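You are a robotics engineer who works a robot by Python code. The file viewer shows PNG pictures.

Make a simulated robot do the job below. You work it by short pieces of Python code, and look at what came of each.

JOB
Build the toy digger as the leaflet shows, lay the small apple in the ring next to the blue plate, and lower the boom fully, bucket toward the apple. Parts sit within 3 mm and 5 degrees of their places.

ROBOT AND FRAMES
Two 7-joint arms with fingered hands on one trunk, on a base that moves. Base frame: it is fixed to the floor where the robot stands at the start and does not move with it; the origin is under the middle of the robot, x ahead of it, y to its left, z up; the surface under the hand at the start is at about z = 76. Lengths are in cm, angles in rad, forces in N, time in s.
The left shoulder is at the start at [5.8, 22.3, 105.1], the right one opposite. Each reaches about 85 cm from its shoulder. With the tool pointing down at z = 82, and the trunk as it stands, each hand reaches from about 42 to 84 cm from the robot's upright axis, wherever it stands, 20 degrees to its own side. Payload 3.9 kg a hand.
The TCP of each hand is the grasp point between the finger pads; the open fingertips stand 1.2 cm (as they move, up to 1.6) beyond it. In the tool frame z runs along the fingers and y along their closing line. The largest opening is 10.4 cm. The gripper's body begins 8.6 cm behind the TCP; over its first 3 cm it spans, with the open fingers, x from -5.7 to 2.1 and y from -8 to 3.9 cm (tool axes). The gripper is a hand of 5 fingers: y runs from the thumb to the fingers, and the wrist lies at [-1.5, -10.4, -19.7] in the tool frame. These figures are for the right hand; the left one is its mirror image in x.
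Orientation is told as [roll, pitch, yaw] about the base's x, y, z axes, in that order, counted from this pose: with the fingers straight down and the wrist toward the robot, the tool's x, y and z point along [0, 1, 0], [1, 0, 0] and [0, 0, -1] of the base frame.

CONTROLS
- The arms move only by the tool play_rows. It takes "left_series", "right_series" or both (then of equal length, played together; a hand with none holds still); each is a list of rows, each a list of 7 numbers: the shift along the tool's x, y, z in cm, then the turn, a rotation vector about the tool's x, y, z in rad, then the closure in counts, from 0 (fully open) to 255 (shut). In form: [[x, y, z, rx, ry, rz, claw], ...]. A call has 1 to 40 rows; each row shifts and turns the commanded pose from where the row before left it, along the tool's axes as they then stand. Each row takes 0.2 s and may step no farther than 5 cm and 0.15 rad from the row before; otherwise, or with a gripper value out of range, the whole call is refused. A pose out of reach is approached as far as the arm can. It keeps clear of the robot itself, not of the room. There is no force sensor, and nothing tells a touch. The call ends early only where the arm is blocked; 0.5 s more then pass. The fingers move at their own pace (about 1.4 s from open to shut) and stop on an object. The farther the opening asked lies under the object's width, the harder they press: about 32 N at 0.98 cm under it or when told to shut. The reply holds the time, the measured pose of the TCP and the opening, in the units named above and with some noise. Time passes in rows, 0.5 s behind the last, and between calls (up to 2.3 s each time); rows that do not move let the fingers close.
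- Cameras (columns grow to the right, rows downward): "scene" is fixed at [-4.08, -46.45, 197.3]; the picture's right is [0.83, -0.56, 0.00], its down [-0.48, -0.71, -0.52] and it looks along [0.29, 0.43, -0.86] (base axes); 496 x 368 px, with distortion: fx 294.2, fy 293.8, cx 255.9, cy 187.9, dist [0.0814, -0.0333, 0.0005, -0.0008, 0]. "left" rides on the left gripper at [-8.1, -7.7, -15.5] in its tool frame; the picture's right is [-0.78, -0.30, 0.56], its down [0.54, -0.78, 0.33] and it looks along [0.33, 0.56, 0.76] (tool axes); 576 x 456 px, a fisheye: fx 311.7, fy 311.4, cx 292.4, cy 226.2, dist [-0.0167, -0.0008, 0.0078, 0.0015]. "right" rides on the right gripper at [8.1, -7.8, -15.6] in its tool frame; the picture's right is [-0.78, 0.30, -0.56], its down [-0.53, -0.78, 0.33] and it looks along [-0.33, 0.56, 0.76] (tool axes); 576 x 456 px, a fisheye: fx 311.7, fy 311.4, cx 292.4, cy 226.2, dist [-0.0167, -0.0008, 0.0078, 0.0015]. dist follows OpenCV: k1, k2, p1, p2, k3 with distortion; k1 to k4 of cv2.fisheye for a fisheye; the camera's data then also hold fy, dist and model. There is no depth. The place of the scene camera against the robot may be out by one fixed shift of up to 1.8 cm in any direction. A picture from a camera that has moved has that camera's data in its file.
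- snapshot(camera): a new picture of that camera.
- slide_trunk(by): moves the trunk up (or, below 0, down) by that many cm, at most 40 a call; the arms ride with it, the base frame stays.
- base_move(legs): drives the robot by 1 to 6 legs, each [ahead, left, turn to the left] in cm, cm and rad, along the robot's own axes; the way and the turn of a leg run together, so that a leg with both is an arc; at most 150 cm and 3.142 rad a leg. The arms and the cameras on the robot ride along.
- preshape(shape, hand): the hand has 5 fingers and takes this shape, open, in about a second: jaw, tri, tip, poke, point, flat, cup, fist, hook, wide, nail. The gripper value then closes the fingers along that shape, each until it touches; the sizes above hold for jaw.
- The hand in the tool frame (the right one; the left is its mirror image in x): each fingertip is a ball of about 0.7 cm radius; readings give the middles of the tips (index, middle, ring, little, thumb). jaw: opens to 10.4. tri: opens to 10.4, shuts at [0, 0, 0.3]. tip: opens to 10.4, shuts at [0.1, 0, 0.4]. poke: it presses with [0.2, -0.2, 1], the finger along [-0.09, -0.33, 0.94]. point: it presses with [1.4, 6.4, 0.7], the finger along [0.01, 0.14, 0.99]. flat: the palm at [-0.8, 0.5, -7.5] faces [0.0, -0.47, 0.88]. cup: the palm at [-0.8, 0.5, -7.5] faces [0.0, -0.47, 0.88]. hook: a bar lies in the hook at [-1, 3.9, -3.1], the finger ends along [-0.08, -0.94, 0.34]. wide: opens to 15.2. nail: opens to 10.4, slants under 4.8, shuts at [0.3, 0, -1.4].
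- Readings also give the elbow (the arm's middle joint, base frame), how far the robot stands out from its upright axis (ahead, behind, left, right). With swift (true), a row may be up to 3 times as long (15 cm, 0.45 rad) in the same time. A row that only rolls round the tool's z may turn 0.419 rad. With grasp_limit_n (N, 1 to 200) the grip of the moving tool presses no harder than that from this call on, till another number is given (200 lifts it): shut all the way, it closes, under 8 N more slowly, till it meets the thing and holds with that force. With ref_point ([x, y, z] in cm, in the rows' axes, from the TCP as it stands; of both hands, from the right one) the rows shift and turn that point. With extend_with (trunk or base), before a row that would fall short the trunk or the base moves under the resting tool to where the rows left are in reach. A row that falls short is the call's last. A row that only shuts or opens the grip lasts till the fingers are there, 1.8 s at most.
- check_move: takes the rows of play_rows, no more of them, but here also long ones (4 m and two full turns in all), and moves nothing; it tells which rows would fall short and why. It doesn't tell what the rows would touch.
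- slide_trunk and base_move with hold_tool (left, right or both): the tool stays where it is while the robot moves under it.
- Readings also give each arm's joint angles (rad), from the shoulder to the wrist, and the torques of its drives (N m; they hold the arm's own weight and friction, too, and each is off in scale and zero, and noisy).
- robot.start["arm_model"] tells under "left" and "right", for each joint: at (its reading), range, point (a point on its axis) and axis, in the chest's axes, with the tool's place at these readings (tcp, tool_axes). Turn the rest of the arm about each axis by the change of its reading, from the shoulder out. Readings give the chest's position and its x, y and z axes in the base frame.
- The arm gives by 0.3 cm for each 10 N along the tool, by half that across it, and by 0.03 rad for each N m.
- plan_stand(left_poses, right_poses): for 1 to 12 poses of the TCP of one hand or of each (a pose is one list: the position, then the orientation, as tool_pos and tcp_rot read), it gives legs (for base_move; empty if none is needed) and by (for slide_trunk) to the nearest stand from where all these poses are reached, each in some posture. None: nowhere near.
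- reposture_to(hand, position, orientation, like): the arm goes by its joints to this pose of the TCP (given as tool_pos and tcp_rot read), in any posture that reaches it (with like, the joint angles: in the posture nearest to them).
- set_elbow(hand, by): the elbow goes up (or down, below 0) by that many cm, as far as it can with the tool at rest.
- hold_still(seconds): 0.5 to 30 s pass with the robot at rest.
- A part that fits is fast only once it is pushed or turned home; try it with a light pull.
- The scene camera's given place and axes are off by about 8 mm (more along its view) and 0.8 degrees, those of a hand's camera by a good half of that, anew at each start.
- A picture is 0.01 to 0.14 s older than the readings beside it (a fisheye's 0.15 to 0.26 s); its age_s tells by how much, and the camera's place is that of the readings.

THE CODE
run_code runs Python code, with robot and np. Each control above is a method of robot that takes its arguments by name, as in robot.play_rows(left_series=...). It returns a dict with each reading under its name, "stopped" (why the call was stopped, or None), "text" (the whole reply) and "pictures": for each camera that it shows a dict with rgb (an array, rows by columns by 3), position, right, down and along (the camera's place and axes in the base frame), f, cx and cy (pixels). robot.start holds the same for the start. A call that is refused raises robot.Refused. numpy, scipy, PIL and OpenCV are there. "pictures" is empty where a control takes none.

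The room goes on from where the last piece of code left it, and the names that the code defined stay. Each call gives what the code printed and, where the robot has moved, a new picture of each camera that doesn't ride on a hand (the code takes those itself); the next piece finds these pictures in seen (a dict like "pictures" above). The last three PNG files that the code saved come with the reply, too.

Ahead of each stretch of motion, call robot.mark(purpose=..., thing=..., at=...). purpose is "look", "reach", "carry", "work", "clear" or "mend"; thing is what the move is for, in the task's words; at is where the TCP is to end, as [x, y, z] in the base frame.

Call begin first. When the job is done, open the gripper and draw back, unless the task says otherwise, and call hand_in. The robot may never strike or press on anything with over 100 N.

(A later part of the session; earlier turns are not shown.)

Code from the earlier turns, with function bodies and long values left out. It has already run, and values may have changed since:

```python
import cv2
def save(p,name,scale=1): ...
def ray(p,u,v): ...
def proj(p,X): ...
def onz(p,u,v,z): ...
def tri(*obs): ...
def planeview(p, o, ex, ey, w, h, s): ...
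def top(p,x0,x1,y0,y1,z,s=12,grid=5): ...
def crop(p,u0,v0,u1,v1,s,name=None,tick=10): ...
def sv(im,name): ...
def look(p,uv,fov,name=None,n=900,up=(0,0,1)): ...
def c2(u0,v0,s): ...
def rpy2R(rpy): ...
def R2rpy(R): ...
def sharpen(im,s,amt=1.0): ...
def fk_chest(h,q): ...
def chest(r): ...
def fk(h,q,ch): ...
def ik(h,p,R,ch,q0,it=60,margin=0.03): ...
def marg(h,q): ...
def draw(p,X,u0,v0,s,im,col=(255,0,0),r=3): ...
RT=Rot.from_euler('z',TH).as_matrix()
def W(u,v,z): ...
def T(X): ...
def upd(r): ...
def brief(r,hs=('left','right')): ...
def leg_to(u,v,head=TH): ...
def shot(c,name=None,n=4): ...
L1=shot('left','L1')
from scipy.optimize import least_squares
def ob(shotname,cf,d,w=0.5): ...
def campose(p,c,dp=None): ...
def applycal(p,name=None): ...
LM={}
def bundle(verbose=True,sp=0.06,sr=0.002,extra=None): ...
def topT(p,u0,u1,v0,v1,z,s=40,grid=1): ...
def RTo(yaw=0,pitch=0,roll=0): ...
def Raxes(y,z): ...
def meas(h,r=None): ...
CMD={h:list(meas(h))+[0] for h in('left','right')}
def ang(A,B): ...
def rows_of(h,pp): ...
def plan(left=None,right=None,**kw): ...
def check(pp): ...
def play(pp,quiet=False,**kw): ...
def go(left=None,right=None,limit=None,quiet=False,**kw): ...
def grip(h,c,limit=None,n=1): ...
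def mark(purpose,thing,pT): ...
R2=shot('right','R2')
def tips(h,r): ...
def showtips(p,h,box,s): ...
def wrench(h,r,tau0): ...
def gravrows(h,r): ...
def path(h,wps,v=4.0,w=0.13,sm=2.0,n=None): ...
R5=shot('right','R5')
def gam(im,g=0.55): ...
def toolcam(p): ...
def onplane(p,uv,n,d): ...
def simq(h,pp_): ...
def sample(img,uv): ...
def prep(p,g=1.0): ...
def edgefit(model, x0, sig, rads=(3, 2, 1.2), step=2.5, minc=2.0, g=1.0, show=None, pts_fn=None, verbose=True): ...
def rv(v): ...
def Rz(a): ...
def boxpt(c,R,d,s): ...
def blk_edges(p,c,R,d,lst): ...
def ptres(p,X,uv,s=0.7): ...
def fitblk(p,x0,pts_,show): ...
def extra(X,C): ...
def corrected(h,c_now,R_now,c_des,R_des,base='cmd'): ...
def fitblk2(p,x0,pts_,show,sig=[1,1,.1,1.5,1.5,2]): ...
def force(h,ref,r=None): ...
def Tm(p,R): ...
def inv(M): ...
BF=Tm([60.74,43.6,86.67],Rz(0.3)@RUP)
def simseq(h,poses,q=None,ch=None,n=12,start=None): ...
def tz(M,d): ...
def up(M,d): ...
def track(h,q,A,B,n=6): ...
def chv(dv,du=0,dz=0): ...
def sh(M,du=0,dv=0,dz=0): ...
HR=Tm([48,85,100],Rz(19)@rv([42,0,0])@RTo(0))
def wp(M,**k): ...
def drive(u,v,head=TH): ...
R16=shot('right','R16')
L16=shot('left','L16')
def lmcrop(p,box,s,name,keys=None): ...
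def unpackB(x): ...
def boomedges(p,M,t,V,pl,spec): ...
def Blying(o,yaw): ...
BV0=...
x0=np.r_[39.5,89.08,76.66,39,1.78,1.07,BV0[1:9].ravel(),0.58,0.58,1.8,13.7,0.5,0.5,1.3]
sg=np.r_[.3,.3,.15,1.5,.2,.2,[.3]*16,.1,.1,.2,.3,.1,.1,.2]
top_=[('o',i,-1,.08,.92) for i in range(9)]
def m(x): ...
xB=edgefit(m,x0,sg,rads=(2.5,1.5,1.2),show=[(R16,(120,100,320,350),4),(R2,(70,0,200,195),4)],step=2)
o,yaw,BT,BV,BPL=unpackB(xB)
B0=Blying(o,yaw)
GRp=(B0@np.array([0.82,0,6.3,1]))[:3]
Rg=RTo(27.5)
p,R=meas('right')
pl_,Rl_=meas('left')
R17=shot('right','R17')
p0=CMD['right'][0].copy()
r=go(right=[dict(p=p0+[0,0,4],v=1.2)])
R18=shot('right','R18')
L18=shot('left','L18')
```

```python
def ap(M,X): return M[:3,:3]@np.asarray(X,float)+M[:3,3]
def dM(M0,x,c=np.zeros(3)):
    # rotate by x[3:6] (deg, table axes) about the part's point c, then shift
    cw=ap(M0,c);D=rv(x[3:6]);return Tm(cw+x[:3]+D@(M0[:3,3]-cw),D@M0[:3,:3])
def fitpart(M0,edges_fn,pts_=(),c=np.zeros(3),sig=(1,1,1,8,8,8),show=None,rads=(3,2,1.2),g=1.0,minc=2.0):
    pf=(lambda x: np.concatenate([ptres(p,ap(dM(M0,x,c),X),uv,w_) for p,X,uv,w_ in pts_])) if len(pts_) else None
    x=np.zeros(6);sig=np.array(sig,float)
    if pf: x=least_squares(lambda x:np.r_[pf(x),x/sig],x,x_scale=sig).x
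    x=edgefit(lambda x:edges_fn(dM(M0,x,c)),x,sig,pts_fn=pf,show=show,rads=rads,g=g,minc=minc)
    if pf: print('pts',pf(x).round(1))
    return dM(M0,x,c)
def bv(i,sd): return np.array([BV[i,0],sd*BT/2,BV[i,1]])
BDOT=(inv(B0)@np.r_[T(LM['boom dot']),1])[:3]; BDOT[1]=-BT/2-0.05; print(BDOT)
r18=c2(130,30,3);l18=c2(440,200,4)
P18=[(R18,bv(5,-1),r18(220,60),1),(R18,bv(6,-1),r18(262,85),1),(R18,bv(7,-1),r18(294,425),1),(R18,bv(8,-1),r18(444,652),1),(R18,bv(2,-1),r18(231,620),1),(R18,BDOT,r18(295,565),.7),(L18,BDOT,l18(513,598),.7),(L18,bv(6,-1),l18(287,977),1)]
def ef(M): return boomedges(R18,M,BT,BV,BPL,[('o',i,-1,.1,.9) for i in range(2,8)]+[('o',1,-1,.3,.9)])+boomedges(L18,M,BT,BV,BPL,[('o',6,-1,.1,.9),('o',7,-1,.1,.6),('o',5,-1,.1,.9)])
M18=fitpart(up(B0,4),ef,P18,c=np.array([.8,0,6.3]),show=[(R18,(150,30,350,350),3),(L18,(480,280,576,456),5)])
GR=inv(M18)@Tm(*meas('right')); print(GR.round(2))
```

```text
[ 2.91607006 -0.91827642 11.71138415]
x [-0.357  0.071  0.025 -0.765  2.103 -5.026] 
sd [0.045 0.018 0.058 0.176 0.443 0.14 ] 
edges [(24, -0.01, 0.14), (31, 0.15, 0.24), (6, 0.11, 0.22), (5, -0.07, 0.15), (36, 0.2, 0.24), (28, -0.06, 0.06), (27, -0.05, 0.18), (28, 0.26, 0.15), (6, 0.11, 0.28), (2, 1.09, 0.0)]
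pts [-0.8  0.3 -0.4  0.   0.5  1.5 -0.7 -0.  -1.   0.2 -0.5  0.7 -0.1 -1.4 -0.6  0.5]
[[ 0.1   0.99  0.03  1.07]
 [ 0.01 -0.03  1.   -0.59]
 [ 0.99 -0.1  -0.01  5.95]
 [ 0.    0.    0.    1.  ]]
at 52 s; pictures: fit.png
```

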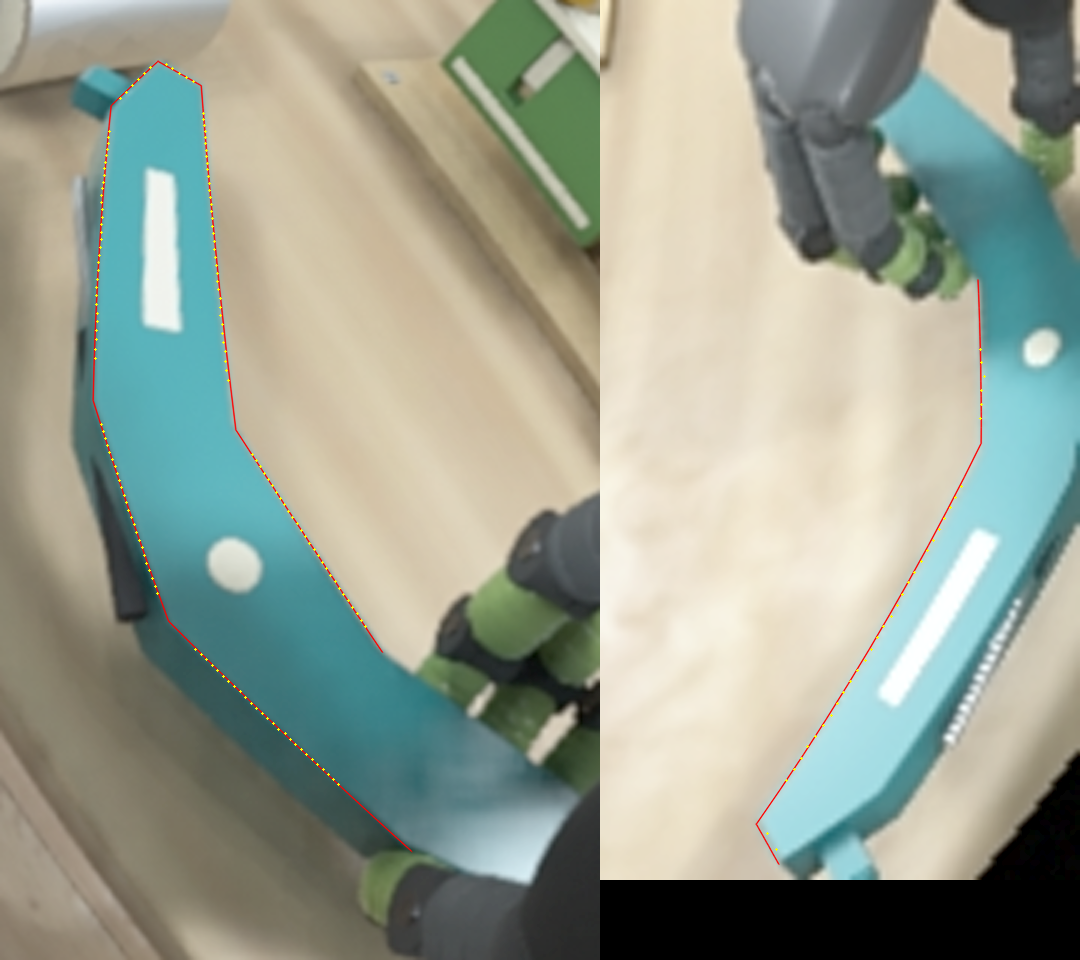

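```python
r=upd(robot.preshape(shape='tri',hand='left')); CMD['left'][2]=0; print(r['left_fingertips'],r['left_opening'])
def handsph(h,o,others=None):
    sx=1 if h=='right' else -1; y=o/2+0.75; S_=[]
    for i,(x,z) in enumerate(((0.6,.4),(-1.1,.4),(-2.8,0),(-4.3,-1.3))):
        yy=y if (others is None or i<2) else others
        pip=np.array([x,min(yy+2.2,0.45*yy+3.9),z-3.6]);k=np.array([x,2.2,-7.3]);t=np.array([x,yy,z])
        S_+=[(*t,.8),(*((t+pip)/2),.85),(*pip,.9),(*((k+pip)/2),.95)]
    S_+=[(0,-y,.3,.9),(0,-(0.68*y+1.6),-1.5,1.05),(0,-(0.4*y+2.6),-3.8,1.3),(0,-(0.2*y+3.2),-6.3,1.8),(0,-3.6,-9,2)]
    for x in(0,-1.8,-3.6):
        for yy,z in((1.7,-8.3),(-0.7,-10.5),(-3,-12.3)): S_.append((x,yy,z,2.2))
    S_+=[(-1.5,-5.5,-13.5,3.3),(-1.5,-7.5,-16,3.6),(-1.5,-10.4,-19.7,5),(8.8,-8.8,-17,2.4),(5,-8.2,-16.5,1)]
    S_=np.array(S_,float);S_[:,0]*=sx;return S_
def xs(M,S_): return np.c_[S_[:,:3]@M[:3,:3].T+M[:3,3],S_[:,3]]
def gap(A,B):
    d=np.linalg.norm(A[:,None,:3]-B[None,:,:3],axis=2)-A[:,None,3]-B[None,:,3]; i,j=np.unravel_index(d.argmin(),d.shape); return round(float(d[i,j]),1),int(i),int(j)
def line_s(pts_,r,step=1.0):
    out=[]
    for a_,b_ in zip(pts_[:-1],pts_[1:]):
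        a_,b_=np.array(a_,float),np.array(b_,float);n=int(np.linalg.norm(b_-a_)/step)+1
        out+=[(*(a_+(b_-a_)*t),r) for t in np.linspace(0,1,n+1)]
    return np.array(out)
BOOMS=line_s([(0,0,-1),(0.9,0,7.5),(3,0,12),(5.3,0,14.1),(13.8,0,18.2),(13.8,0,19.3)],1.3)
GL=Tm([3.4,0,13.0],Raxes([0,-1,0],[0,0,-1]))
BH=HR@inv(GR); HL=BH@GL
p0=CMD['right'][0].copy()
pp=plan(right=[dict(p=p0+[1,-1,7],v=3),wp(HR,v=3)],left=[dict(t=3),wp(tz(HL,-8),v=3,c=50)],sm=2.5,w=0.1)
check(pp)
for (pr,Rr,_),(pl_,Rl_,_) in zip(pp['right'],pp['left']):
    A=xs(Tm(pr,Rr),handsph('right',2.5));Bl=xs(Tm(pl_,Rl_),handsph('left',10));Bo=xs(Tm(pr,Rr)@inv(GR),BOOMS)
    print(gap(A,Bl),gap(Bo,Bl),Bo[-1,:3].round(0),end=' | ')
print(gap(xs(HR,handsph('right',2.5)),xs(HL,handsph('left',7,5.9))))
```

```text
[[-0.87, 5.83, 0.21], [0.84, 5.87, 0.45], [2.51, -0.64, -5.23], [3.73, -0.89, -5.68], [-0.03, -5.91, 0.19]] 10.23
[13, 13] every row is in reach
left fingertips at the last pose, as now bent (base frame): [[34.1, 97.0, 113.9], [35.7, 97.8, 114.0], [32.6, 106.0, 113.1], [33.4, 107.0, 113.2], [31.0, 104.5, 105.4]]
right fingertips at the last pose, as now bent (base frame): [[38.6, 91.7, 100.1], [39.1, 90.5, 99.1], [39.6, 89.0, 98.1], [40.4, 87.3, 98.0], [35.2, 89.5, 99.8]]
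(25.6, 33, 16) (25.9, 34, 16) [ 39. 113.  81.] | (25.1, 33, 16) (24.3, 34, 16) [ 40. 112.  83.] | (24.1, 33, 0) (21.9, 34, 16) [ 40. 112.  85.] | (22.6, 33, 0) (19.2, 34, 16) [ 41. 111.  88.] | (21.0, 33, 0) (16.2, 34, 16) [ 42. 110.  91.] | (19.1, 33, 0) (13.0, 34, 16) [ 44. 109.  94.] | (17.2, 33, 0) (9.9, 34, 16) [ 46. 108.  97.] | (15.6, 33, 0) (7.4, 34, 16) [ 48. 106.  99.] | (14.4, 33, 0) (6.0, 34, 16) [ 50. 105. 102.] | (13.5, 33, 0) (6.3, 34, 16) [ 52. 103. 105.] | (12.9, 21, 0) (6.4, 25, 16) [ 53. 101. 107.] | (12.3, 21, 0) (6.5, 26, 8) [ 54. 100. 109.] | (12.1, 21, 0) (6.1, 25, 8) [ 55.  99. 109.] | (4.8, 2, 4)
at 53 s; pictures: scene
```

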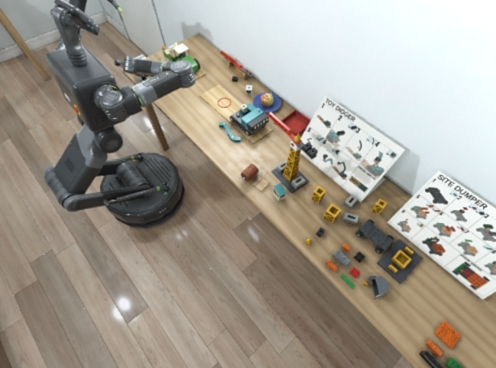

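```python
L19=shot('left','L19'); sv(gam(showtips(L19,'left',(150,150,380,400),4)),'a.png')
def GLb(beta,f=3.4,h=13.4): b=np.radians(beta);return Tm([f,0,h],Raxes([0,-1,0],[np.sin(b),0,-np.cos(b)]))
for beta in(15,25):
    GL=GLb(beta);HL=BH@GL;print(beta)
    ql=simseq('left',[tz(HL,-8),HL,sh(up(BF@GL,6),0,44)])
    ql=simseq('left',[BF@GL],q=ql,ch=chv(-44),start=up(BF@GL,6))
    ql=simseq('left',[BF@GL],q=ql,ch=chv(-44,0,8),start=BF@GL)
    print(gap(xs(HR,handsph('right',2.5)),xs(HL,handsph('left',7))))
```

```text
15
left tcp [ 43.  95. 110.] q [ 1.11  1.07 -0.37  2.44  1.35 -0.78  0.21] marg 0.07 err 0.000 dq 0.90 elb [ 22. 136.  97.] wr [ 30. 113. 115.]
left tcp [ 47.  91. 105.] q [ 1.05  0.87 -0.54  2.36  1.06 -0.76  0.19] marg 0.08 err 0.000 dq 0.28 elb [ 26. 132.  92.] wr [ 35. 109. 110.]
left tcp [ 61.  91. 106.] q [ 1.86  0.16 -1.07  1.36  0.83 -1.98  0.79] marg 0.03 err 0.000 dq 1.22 elb [ 40. 111. 110.] wr [ 50.  87. 126.]
left tcp [ 61.  47. 100.] q [ 1.75  0.21 -1.11  1.47  0.78 -1.93  0.87] marg 0.03 err 0.000 dq 0.12 elb [ 40.  69. 106.] wr [ 50.  43. 120.]
left tcp [ 61.  47. 100.] q [ 1.6   0.25 -1.18  1.56  0.7  -1.85  0.94] marg 0.15 err 0.000 dq 0.14 elb [ 40.  70. 109.] wr [ 50.  43. 120.]
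(5.2, 3, 0)
25
left tcp [ 42.  95. 109.] q [ 1.4   1.16 -0.69  2.48  1.09 -0.71  0.43] marg 0.03 err 0.084 dq 1.16 elb [ 22. 137. 102.] wr [ 29. 111. 115.]
left tcp [ 47.  91. 105.] q [ 1.76  1.11 -1.41  2.46  0.36 -0.59  1.  ] marg 0.03 err 0.078 dq 0.73 elb [ 24. 136. 106.] wr [ 32. 107. 109.]
left tcp [ 61.  91. 106.] q [ 2.18  0.16 -1.6   1.3   1.21 -1.77  0.89] marg 0.07 err 0.000 dq 1.18 elb [ 37. 111. 119.] wr [ 50.  84. 125.]
left tcp [ 61.  47. 100.] q [ 2.1   0.19 -1.65  1.41  1.16 -1.72  1.  ] marg 0.24 err 0.000 dq 0.11 elb [ 38.  68. 116.] wr [ 50.  40. 119.]
left tcp [ 61.  47. 100.] q [ 1.98  0.2  -1.72  1.49  1.07 -1.65  1.12] marg 0.35 err 0.000 dq 0.12 elb [ 39.  68. 121.] wr [ 50.  40. 119.]
(5.1, 3, 0)
at 53 s; pictures: a.png
```

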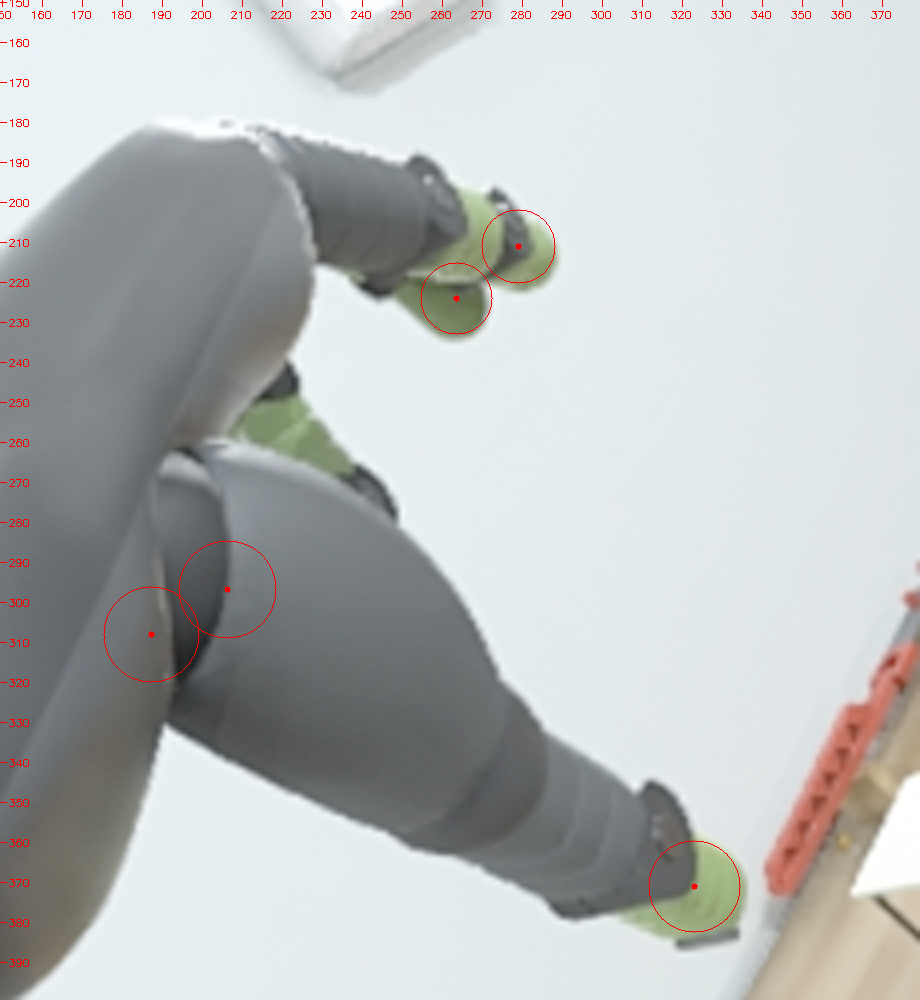

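```python
q_=toolcam(L19); print(onplane(q_,(240,275),[1,0,0],2.2),onplane(q_,(218,246),[1,0,0],2.2))
GL=GLb(32)
for yaw,roll,pos in((0,40,[52,84,99]),(5,35,[54,82,99]),(-5,40,[54,82,99])):
    HR=Tm(pos,Rz(yaw)@rv([roll,0,0])@RTo(0)); BH=HR@inv(GR); HL=BH@GL; print(yaw,roll,'head',ap(BH,[15,0,19]).round(0),'plug',ap(BH,[0,0,-2]).round(0))
    simseq('right',[HR,tz(HR,-7)])
    ql=simseq('left',[tz(HL,-8),HL,sh(up(BF@GL,6),0,44)])
    ql=simseq('left',[BF@GL],q=ql,ch=chv(-44),start=up(BF@GL,6))
```

```text
[ 2.2         1.40691291 -2.01874277] [ 2.2         3.16304613 -3.60010601]
0 40 head [ 64.  96. 108.] plug [52. 78. 93.]
right tcp [52. 84. 99.] q [ 1.78  0.76 -1.34  2.07 -1.99  1.05 -1.47] marg 0.28 err 0.000 dq 0.64 elb [ 33.  42. 107.] wr [ 42.  70. 113.]
right tcp [ 52.  80. 104.] q [ 1.87  0.86 -1.27  2.03 -1.77  1.09 -1.63] marg 0.44 err 0.000 dq 0.22 elb [ 30.  39. 109.] wr [ 42.  66. 119.]
left tcp [ 49.  95. 108.] q [ 0.92  0.87 -0.31  2.25  1.5  -0.7  -0.4 ] marg 0.26 err 0.000 dq 0.75 elb [ 24. 132.  91.] wr [ 37. 114. 111.]
left tcp [ 54.  90. 103.] q [ 0.94  0.69 -0.48  2.11  1.34 -0.66 -0.48] marg 0.27 err 0.000 dq 0.18 elb [ 27. 128.  88.] wr [ 42. 109. 107.]
left tcp [ 61.  91. 106.] q [ 2.02  0.08 -1.37  1.26  0.91 -1.97  0.74] marg 0.03 err 0.000 dq 1.32 elb [ 39. 108. 115.] wr [ 50.  82. 124.]
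left tcp [ 61.  47. 100.] q [ 1.92  0.12 -1.42  1.37  0.86 -1.95  0.83] marg 0.03 err 0.000 dq 0.10 elb [ 40.  65. 111.] wr [ 50.  38. 118.]
5 35 head [ 65.  95. 107.] plug [54. 76. 94.]
right tcp [54. 82. 99.] q [ 1.82  0.77 -1.37  1.96 -1.83  1.03 -1.73] marg 0.30 err 0.000 dq 0.65 elb [ 32.  42. 108.] wr [ 45.  69. 114.]
right tcp [ 54.  78. 105.] q [ 1.91  0.83 -1.3   1.89 -1.64  1.1  -1.89] marg 0.56 err 0.000 dq 0.19 elb [ 31.  40. 110.] wr [ 45.  65. 120.]
left tcp [ 50.  93. 107.] q [ 0.86  0.8  -0.35  2.3   1.18 -0.63 -0.18] marg 0.21 err 0.000 dq 1.07 elb [ 24. 131.  88.] wr [ 37. 111. 108.]
left tcp [ 55.  89. 103.] q [ 0.9   0.62 -0.52  2.12  1.07 -0.57 -0.29] marg 0.22 err 0.000 dq 0.18 elb [ 27. 126.  86.] wr [ 42. 107. 104.]
left tcp [ 61.  91. 106.] q [ 2.02  0.08 -1.37  1.26  0.91 -1.97  0.74] marg 0.03 err 0.000 dq 1.40 elb [ 39. 108. 115.] wr [ 50.  82. 124.]
left tcp [ 61.  47. 100.] q [ 1.92  0.12 -1.42  1.37  0.86 -1.95  0.83] marg 0.03 err 0.000 dq 0.10 elb [ 40.  65. 111.] wr [ 50.  38. 118.]
-5 40 head [ 67.  93. 108.] plug [53. 76. 93.]
right tcp [54. 82. 99.] q [ 1.79  0.78 -1.35  2.05 -2.02  1.07 -1.43] marg 0.28 err 0.000 dq 0.67 elb [ 32.  41. 107.] wr [ 42.  69. 113.]
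right tcp [ 54.  78. 104.] q [ 1.88  0.89 -1.28  2.02 -1.81  1.11 -1.58] marg 0.46 err 0.000 dq 0.21 elb [ 30.  39. 109.] wr [ 42.  65. 119.]
left tcp [ 52.  93. 108.] q [ 1.    0.75 -0.37  2.09  1.63 -0.76 -0.6 ] marg 0.42 err 0.000 dq 0.70 elb [ 27. 129.  90.] wr [ 42. 113. 111.]
left tcp [ 56.  88. 103.] q [ 1.01  0.59 -0.51  1.95  1.51 -0.7  -0.7 ] marg 0.43 err 0.000 dq 0.16 elb [ 30. 125.  88.] wr [ 46. 108. 107.]
left tcp [ 61.  91. 106.] q [ 2.02  0.08 -1.37  1.26  0.91 -1.97  0.74] marg 0.03 err 0.000 dq 1.44 elb [ 39. 108. 115.] wr [ 50.  82. 124.]
left tcp [ 61.  47. 100.] q [ 1.92  0.12 -1.42  1.37  0.87 -1.95  0.83] marg 0.03 err 0.000 dq 0.10 elb [ 40.  65. 111.] wr [ 50.  38. 118.]
at 53 s; pictures: none, as the robot has not moved
```

```python
HR=Tm([52,84,99],rv([40,0,0])@RTo(0)); BH=HR@inv(GR); HL=BH@GL
p0=CMD['right'][0].copy()
pp=plan(right=[dict(p=p0+[1,-1.5,9],v=3),wp(HR,v=3)],left=[dict(t=3),wp(tz(HL,-8),v=3,c=70)],sm=2.5,w=0.1)
check(pp)
for (pr,Rr,_),(pl_,Rl_,_) in zip(pp['right'],pp['left']):
    A=xs(Tm(pr,Rr),handsph('right',2.5));Bl=xs(Tm(pl_,Rl_),handsph('left',8));Bo=xs(Tm(pr,Rr)@inv(GR),BOOMS)
    print(gap(A,Bl)[0],gap(Bo,Bl)[0],Bo[-1,:3].round(0),end=' | ')
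```

```text
[14, 14] every row is in reach
left fingertips at the last pose, as now bent (base frame): [[36.9, 95.9, 111.7], [38.3, 96.8, 112.4], [34.8, 104.8, 111.0], [35.4, 105.8, 111.5], [36.2, 103.9, 103.2]]
right fingertips at the last pose, as now bent (base frame): [[43.1, 90.7, 99.1], [43.1, 89.3, 98.1], [43.2, 87.8, 97.2], [43.4, 85.9, 97.1], [39.2, 89.7, 98.8]]
25.6 26.5 [ 39. 113.  81.] | 25.1 24.8 [ 40. 112.  83.] | 24.0 22.2 [ 40. 112.  85.] | 22.6 19.5 [ 41. 111.  88.] | 21.0 16.6 [ 42. 110.  91.] | 19.0 13.6 [ 45. 109.  93.] | 17.0 10.8 [ 48. 107.  96.] | 15.3 8.8 [ 51. 106.  98.] | 13.8 7.8 [ 53. 104. 100.] | 12.5 8.0 [ 56. 102. 102.] | 11.5 7.6 [ 59. 100. 104.] | 10.8 7.3 [ 61.  98. 106.] | 10.5 7.3 [ 63.  96. 107.] | 10.4 7.3 [ 63.  96. 108.] |
at 53 s; pictures: scene
```

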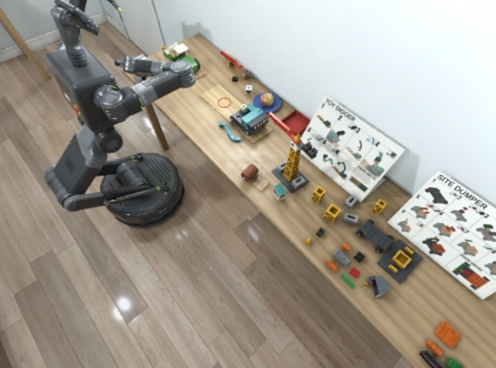

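```python
r=play(pp); print(r['right_fingertips'],r['left_fingertips'])
R20=shot('right','R20');L20=shot('left','L20')
def wire(p,M,edges,box,s,col=(255,0,0)):
    im=gam(crop(p,*box,s),0.75).copy()
    for A,B in edges:
        uv=(proj(p,np.array([ap(M,np.array(A)+(np.array(B)-A)*t) for t in np.linspace(0,1,8)])@RT.T)-box[:2]+.5)*s-.5
        cv2.polylines(im,[np.round(np.clip(uv,-1e4,1e4)*8).astype(np.int32)],False,col,1,cv2.LINE_AA,3)
    return im
def boxedges(c,d):
    c=np.array(c,float);d=np.array(d)/2;E=[]
    for ax in range(3):
        o=[i for i in range(3) if i!=ax]
        for s1 in(-1,1):
            for s2 in(-1,1):
                a_=np.zeros(3);a_[o[0]]=s1;a_[o[1]]=s2;b_=a_.copy();a_[ax]=-1;b_[ax]=1;E.append((c+a_*d,c+b_*d))
    return E
BW=[(bv(i,sd),bv((i+1)%10,sd)) for i in range(10) for sd in(-1,1)]+[(bv(i,-1),bv(i,1)) for i in range(10)]+boxedges([0,0,-BPL[2]/2],[1.19,1.19,BPL[2]])+boxedges([BPL[3],0,18.85+0.67],[.89,.89,1.35])
Mp=Tm(*meas('right'))@inv(GR)
sv(wire(R20,Mp,BW,(0,0,576,456),2),'a.png');sv(wire(L20,Mp,BW,(0,0,576,456),2),'b.png')
```

```text
t 56.6 stopped None base [-8.31, 85.0, 0.121] chest [-6.45, 85.15, 105.62]
left T [ 48.61  95.1  107.93] rpyT [ 35.6 -49.7 -87. ] open 7.42 q [0.916, 0.862, -0.297, 2.257, 1.496, -0.71, -0.393] elbT [ 24. 132.  91.]
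right T [52.07 84.05 98.88] rpyT [39.9  0.1  0. ] open 2.23 q [1.723, 0.749, -1.276, 2.077, -2.0, 1.089, -1.487] elbT [ 33.  42. 105.]
  err [0.02 0.19 0.21] [-0.28  0.02 -0.12] tq [9.65, 5.03, 5.01, 0.88, 0.06, 1.01, 0.07]
  err [ 0.07  0.05 -0.12] [-0.06  0.06  0.05] tq [14.01, -0.43, 6.82, -0.52, -0.64, -0.7, -0.12]
[[0.69, 1.76, 0.41], [-1.05, 1.7, 0.32], [-2.77, 1.6, -0.04], [-4.34, 1.43, -1.15], [0.21, -2.23, 0.36]] [[-0.84, 4.46, 0.36], [0.88, 4.35, 0.39], [2.6, -0.63, -5.48], [3.69, -0.76, -6.28], [0.0, -4.58, 0.28]]
at 57 s; pictures: scene, a.png, b.png
```

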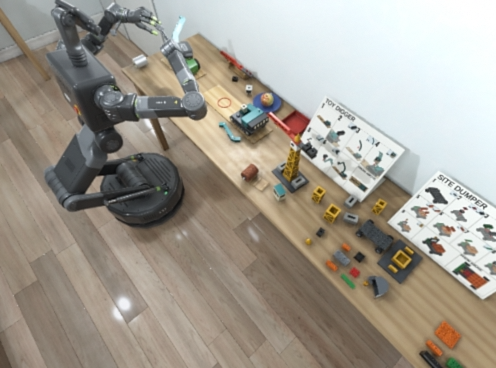

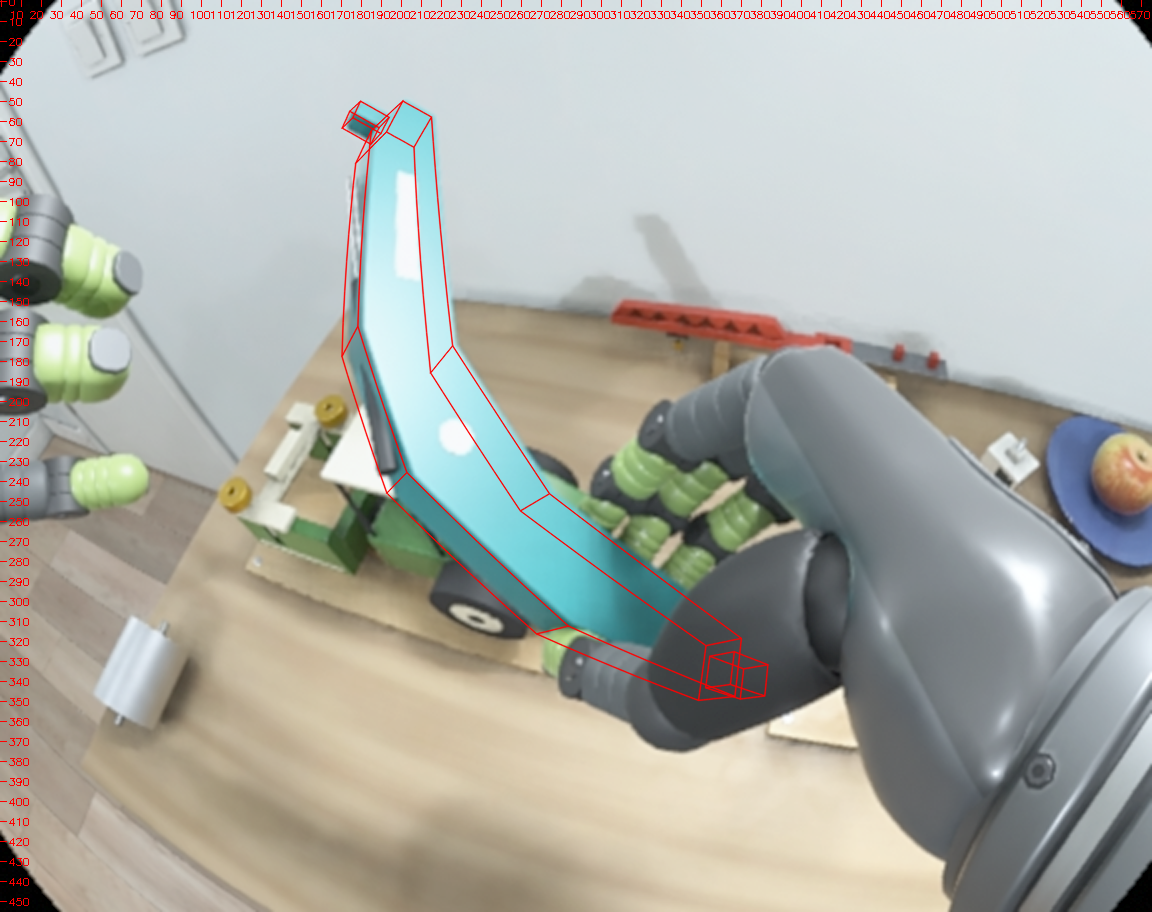

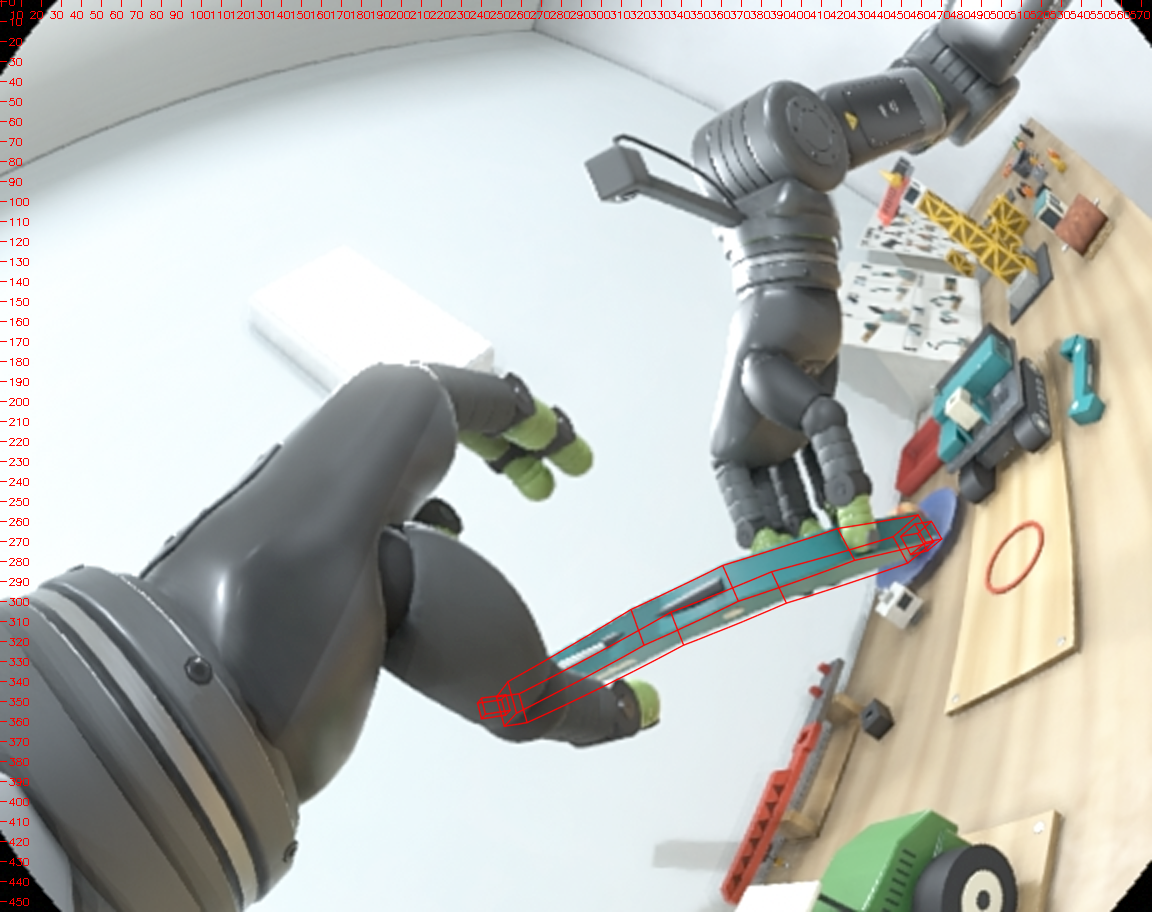

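```python
def ef(M): return boomedges(R20,M,BT,BV,BPL,[('o',i,-1,.1,.9) for i in range(2,8)]+[('o',1,-1,.3,.9)])+boomedges(L20,M,BT,BV,BPL,[('o',1,-1,.1,.4),('o',2,-1,.1,.9),('o',3,-1,.05,.6),('o',0,-1,.1,.6),('o',8,1,.1,.9),('o',7,1,.1,.9),('o',6,1,.65,.95)])
M20=fitpart(Mp,ef,c=np.array([3.4,0,13]),sig=(.3,.3,.3,2,2,2),show=[(R20,(150,30,350,350),3),(L20,(270,240,480,360),4)],rads=(2,1.5,1.2))
HL=M20@GL
off=CMD['left'][0]-meas('left')[0]
mark('reach','boom',HL[:3,3])
r=go(left=[wp(tz(HL,-2.5),v=2.2),wp(HL,v=1.2)]); print(r['left_fingertips'])
R21=shot('right','R21');L21=shot('left','L21')
sv(showtips(R21,'left',(60,30,400,380),3),'a.png');sv(showtips(L21,'left',(180,160,480,400),4),'b.png')
```

```text
x [-0.045 -0.254 -0.073 -0.931 -1.229 -0.272] 
sd [0.019 0.023 0.02  0.118 0.213 0.086] 
edges [(24, 0.18, 0.18), (31, 0.3, 0.31), (7, 0.09, 0.44), (5, 0.0, 0.12), (28, 0.41, 0.39), (26, 0.34, 0.16), (27, 0.09, 0.16), (6, 0.06, 0.42), (16, -0.17, 0.19), (16, -0.3, 0.17), (7, -0.1, 0.16), (17, 0.02, 0.37), (17, -0.43, 0.1), (11, -0.53, 0.09)]
t 59.0 stopped None base [-8.31, 85.0, 0.121] chest [-6.42, 85.12, 105.62]
left T [ 53.68  90.09 103.4 ] rpyT [ 37.6 -50.5 -88.7] open 7.42 q [0.916, 0.682, -0.468, 2.117, 1.346, -0.635, -0.513] elbT [ 26. 128.  87.]
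  err [0.14 0.05 0.12] [-0.04 -0.12 -0.02] tq [11.06, 3.93, 5.26, 2.94, 0.02, 1.05, 0.17]
[[-0.84, 4.46, 0.36], [0.88, 4.35, 0.39], [2.6, -0.63, -5.48], [3.69, -0.76, -6.28], [0.0, -4.58, 0.28]]
at 59 s; pictures: scene, fit.png, a.png, b.png
```

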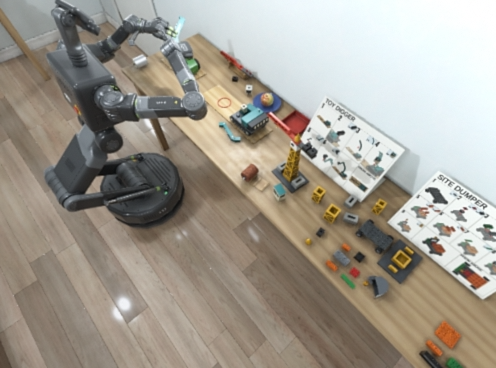

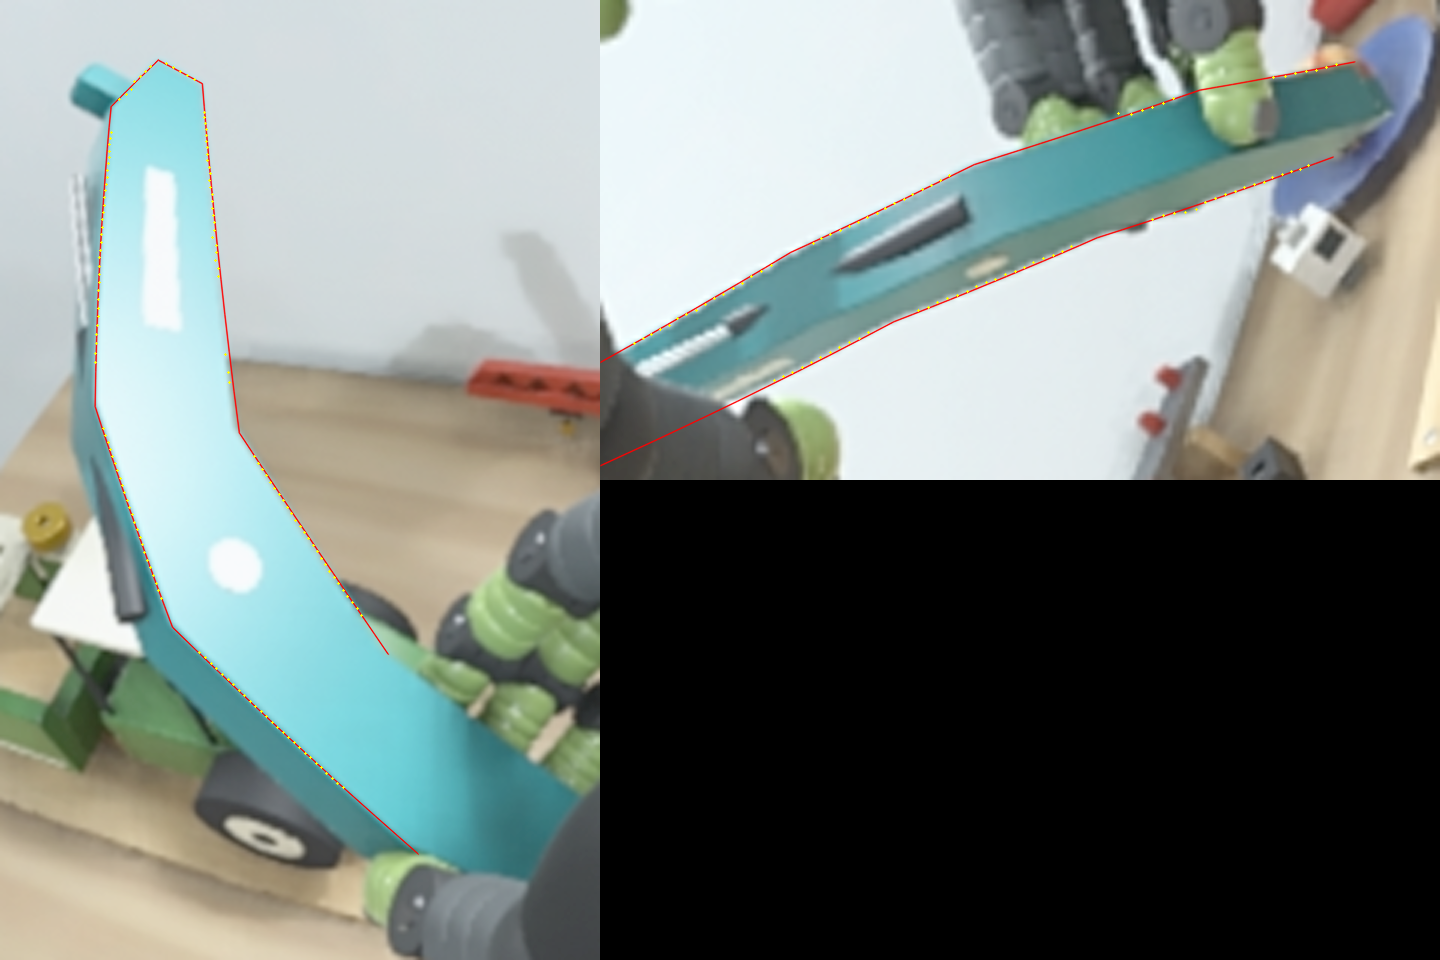

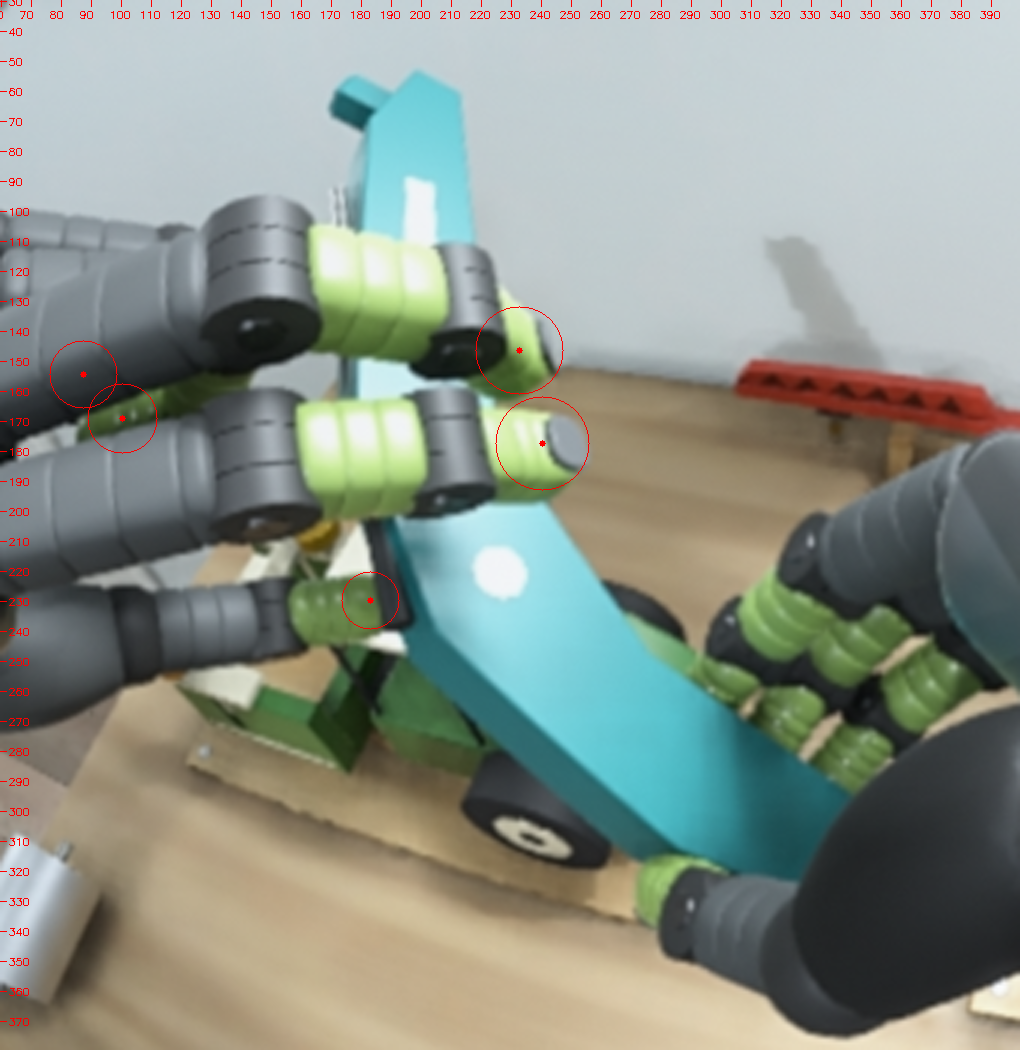

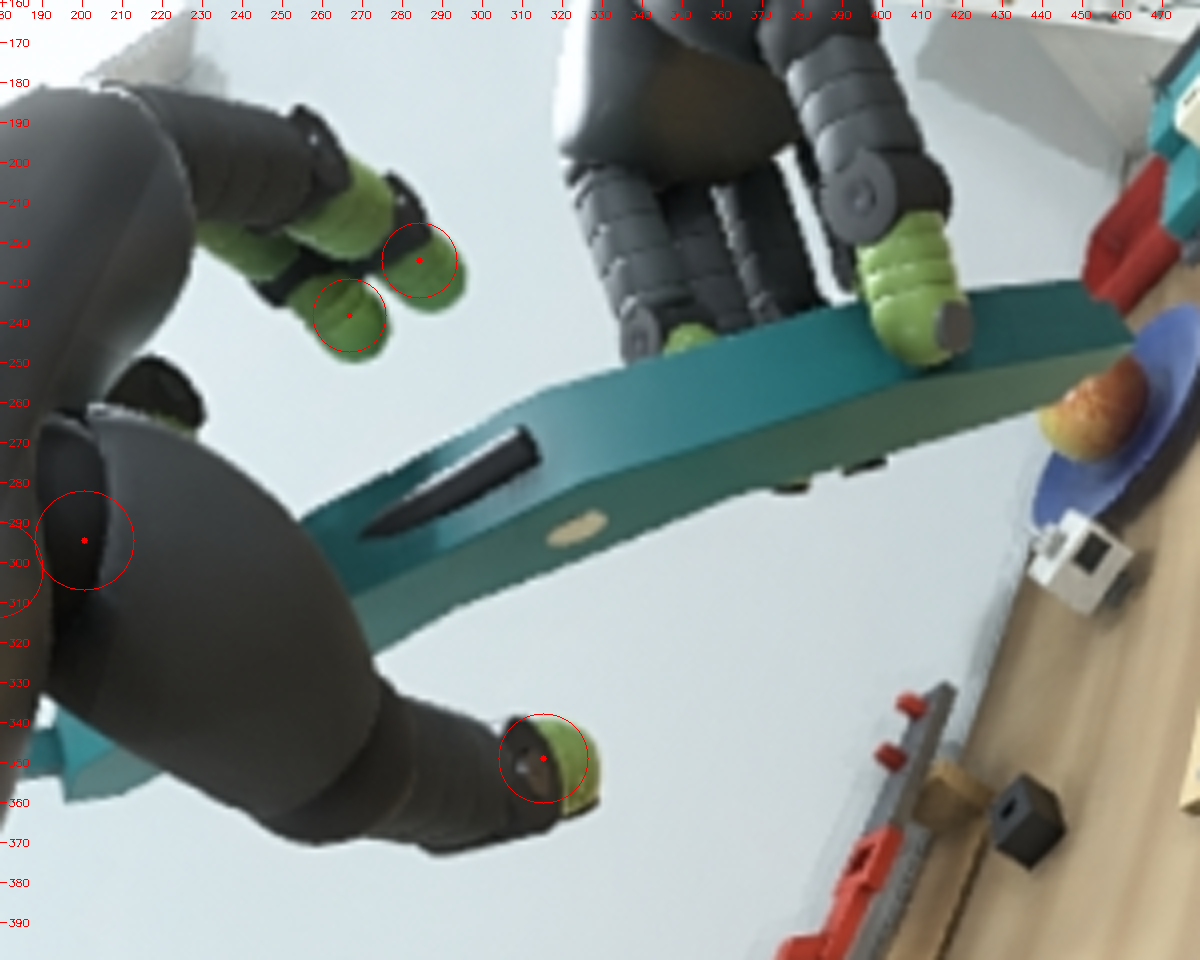

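```python
r=grip('left',255,limit=30,n=3); print(r['left_fingertips'],r['right_fingertips'])
R22=shot('right','R22');L22=shot('left','L22')
sv(showtips(R22,'left',(60,30,400,380),3),'a.png');sv(showtips(L22,'left',(180,160,480,400),4),'b.png')
```

```text
t 62.3 stopped None base [-8.31, 85.0, 0.121] chest [-6.42, 85.12, 105.62]
left T [ 53.65  90.07 103.39] rpyT [ 37.6 -50.5 -88.8] open 0.9 q [0.916, 0.682, -0.468, 2.117, 1.351, -0.634, -0.517] elbT [ 26. 128.  87.]
  err [0.11 0.03 0.11] [-0.04 -0.12 -0.08] tq [11.12, 4.7, 5.59, 2.22, -0.09, 1.07, 0.01]
[[-0.73, 1.04, 0.42], [1.08, 0.96, 0.44], [2.48, -0.67, -6.2], [3.7, -0.76, -6.77], [-0.06, -1.65, 0.28]] [[0.47, 1.82, 0.42], [-1.07, 1.72, 0.41], [-2.66, 1.61, 0.03], [-4.34, 1.43, -1.15], [-0.01, -2.21, 0.19]]
at 62 s; pictures: scene, a.png, b.png
```

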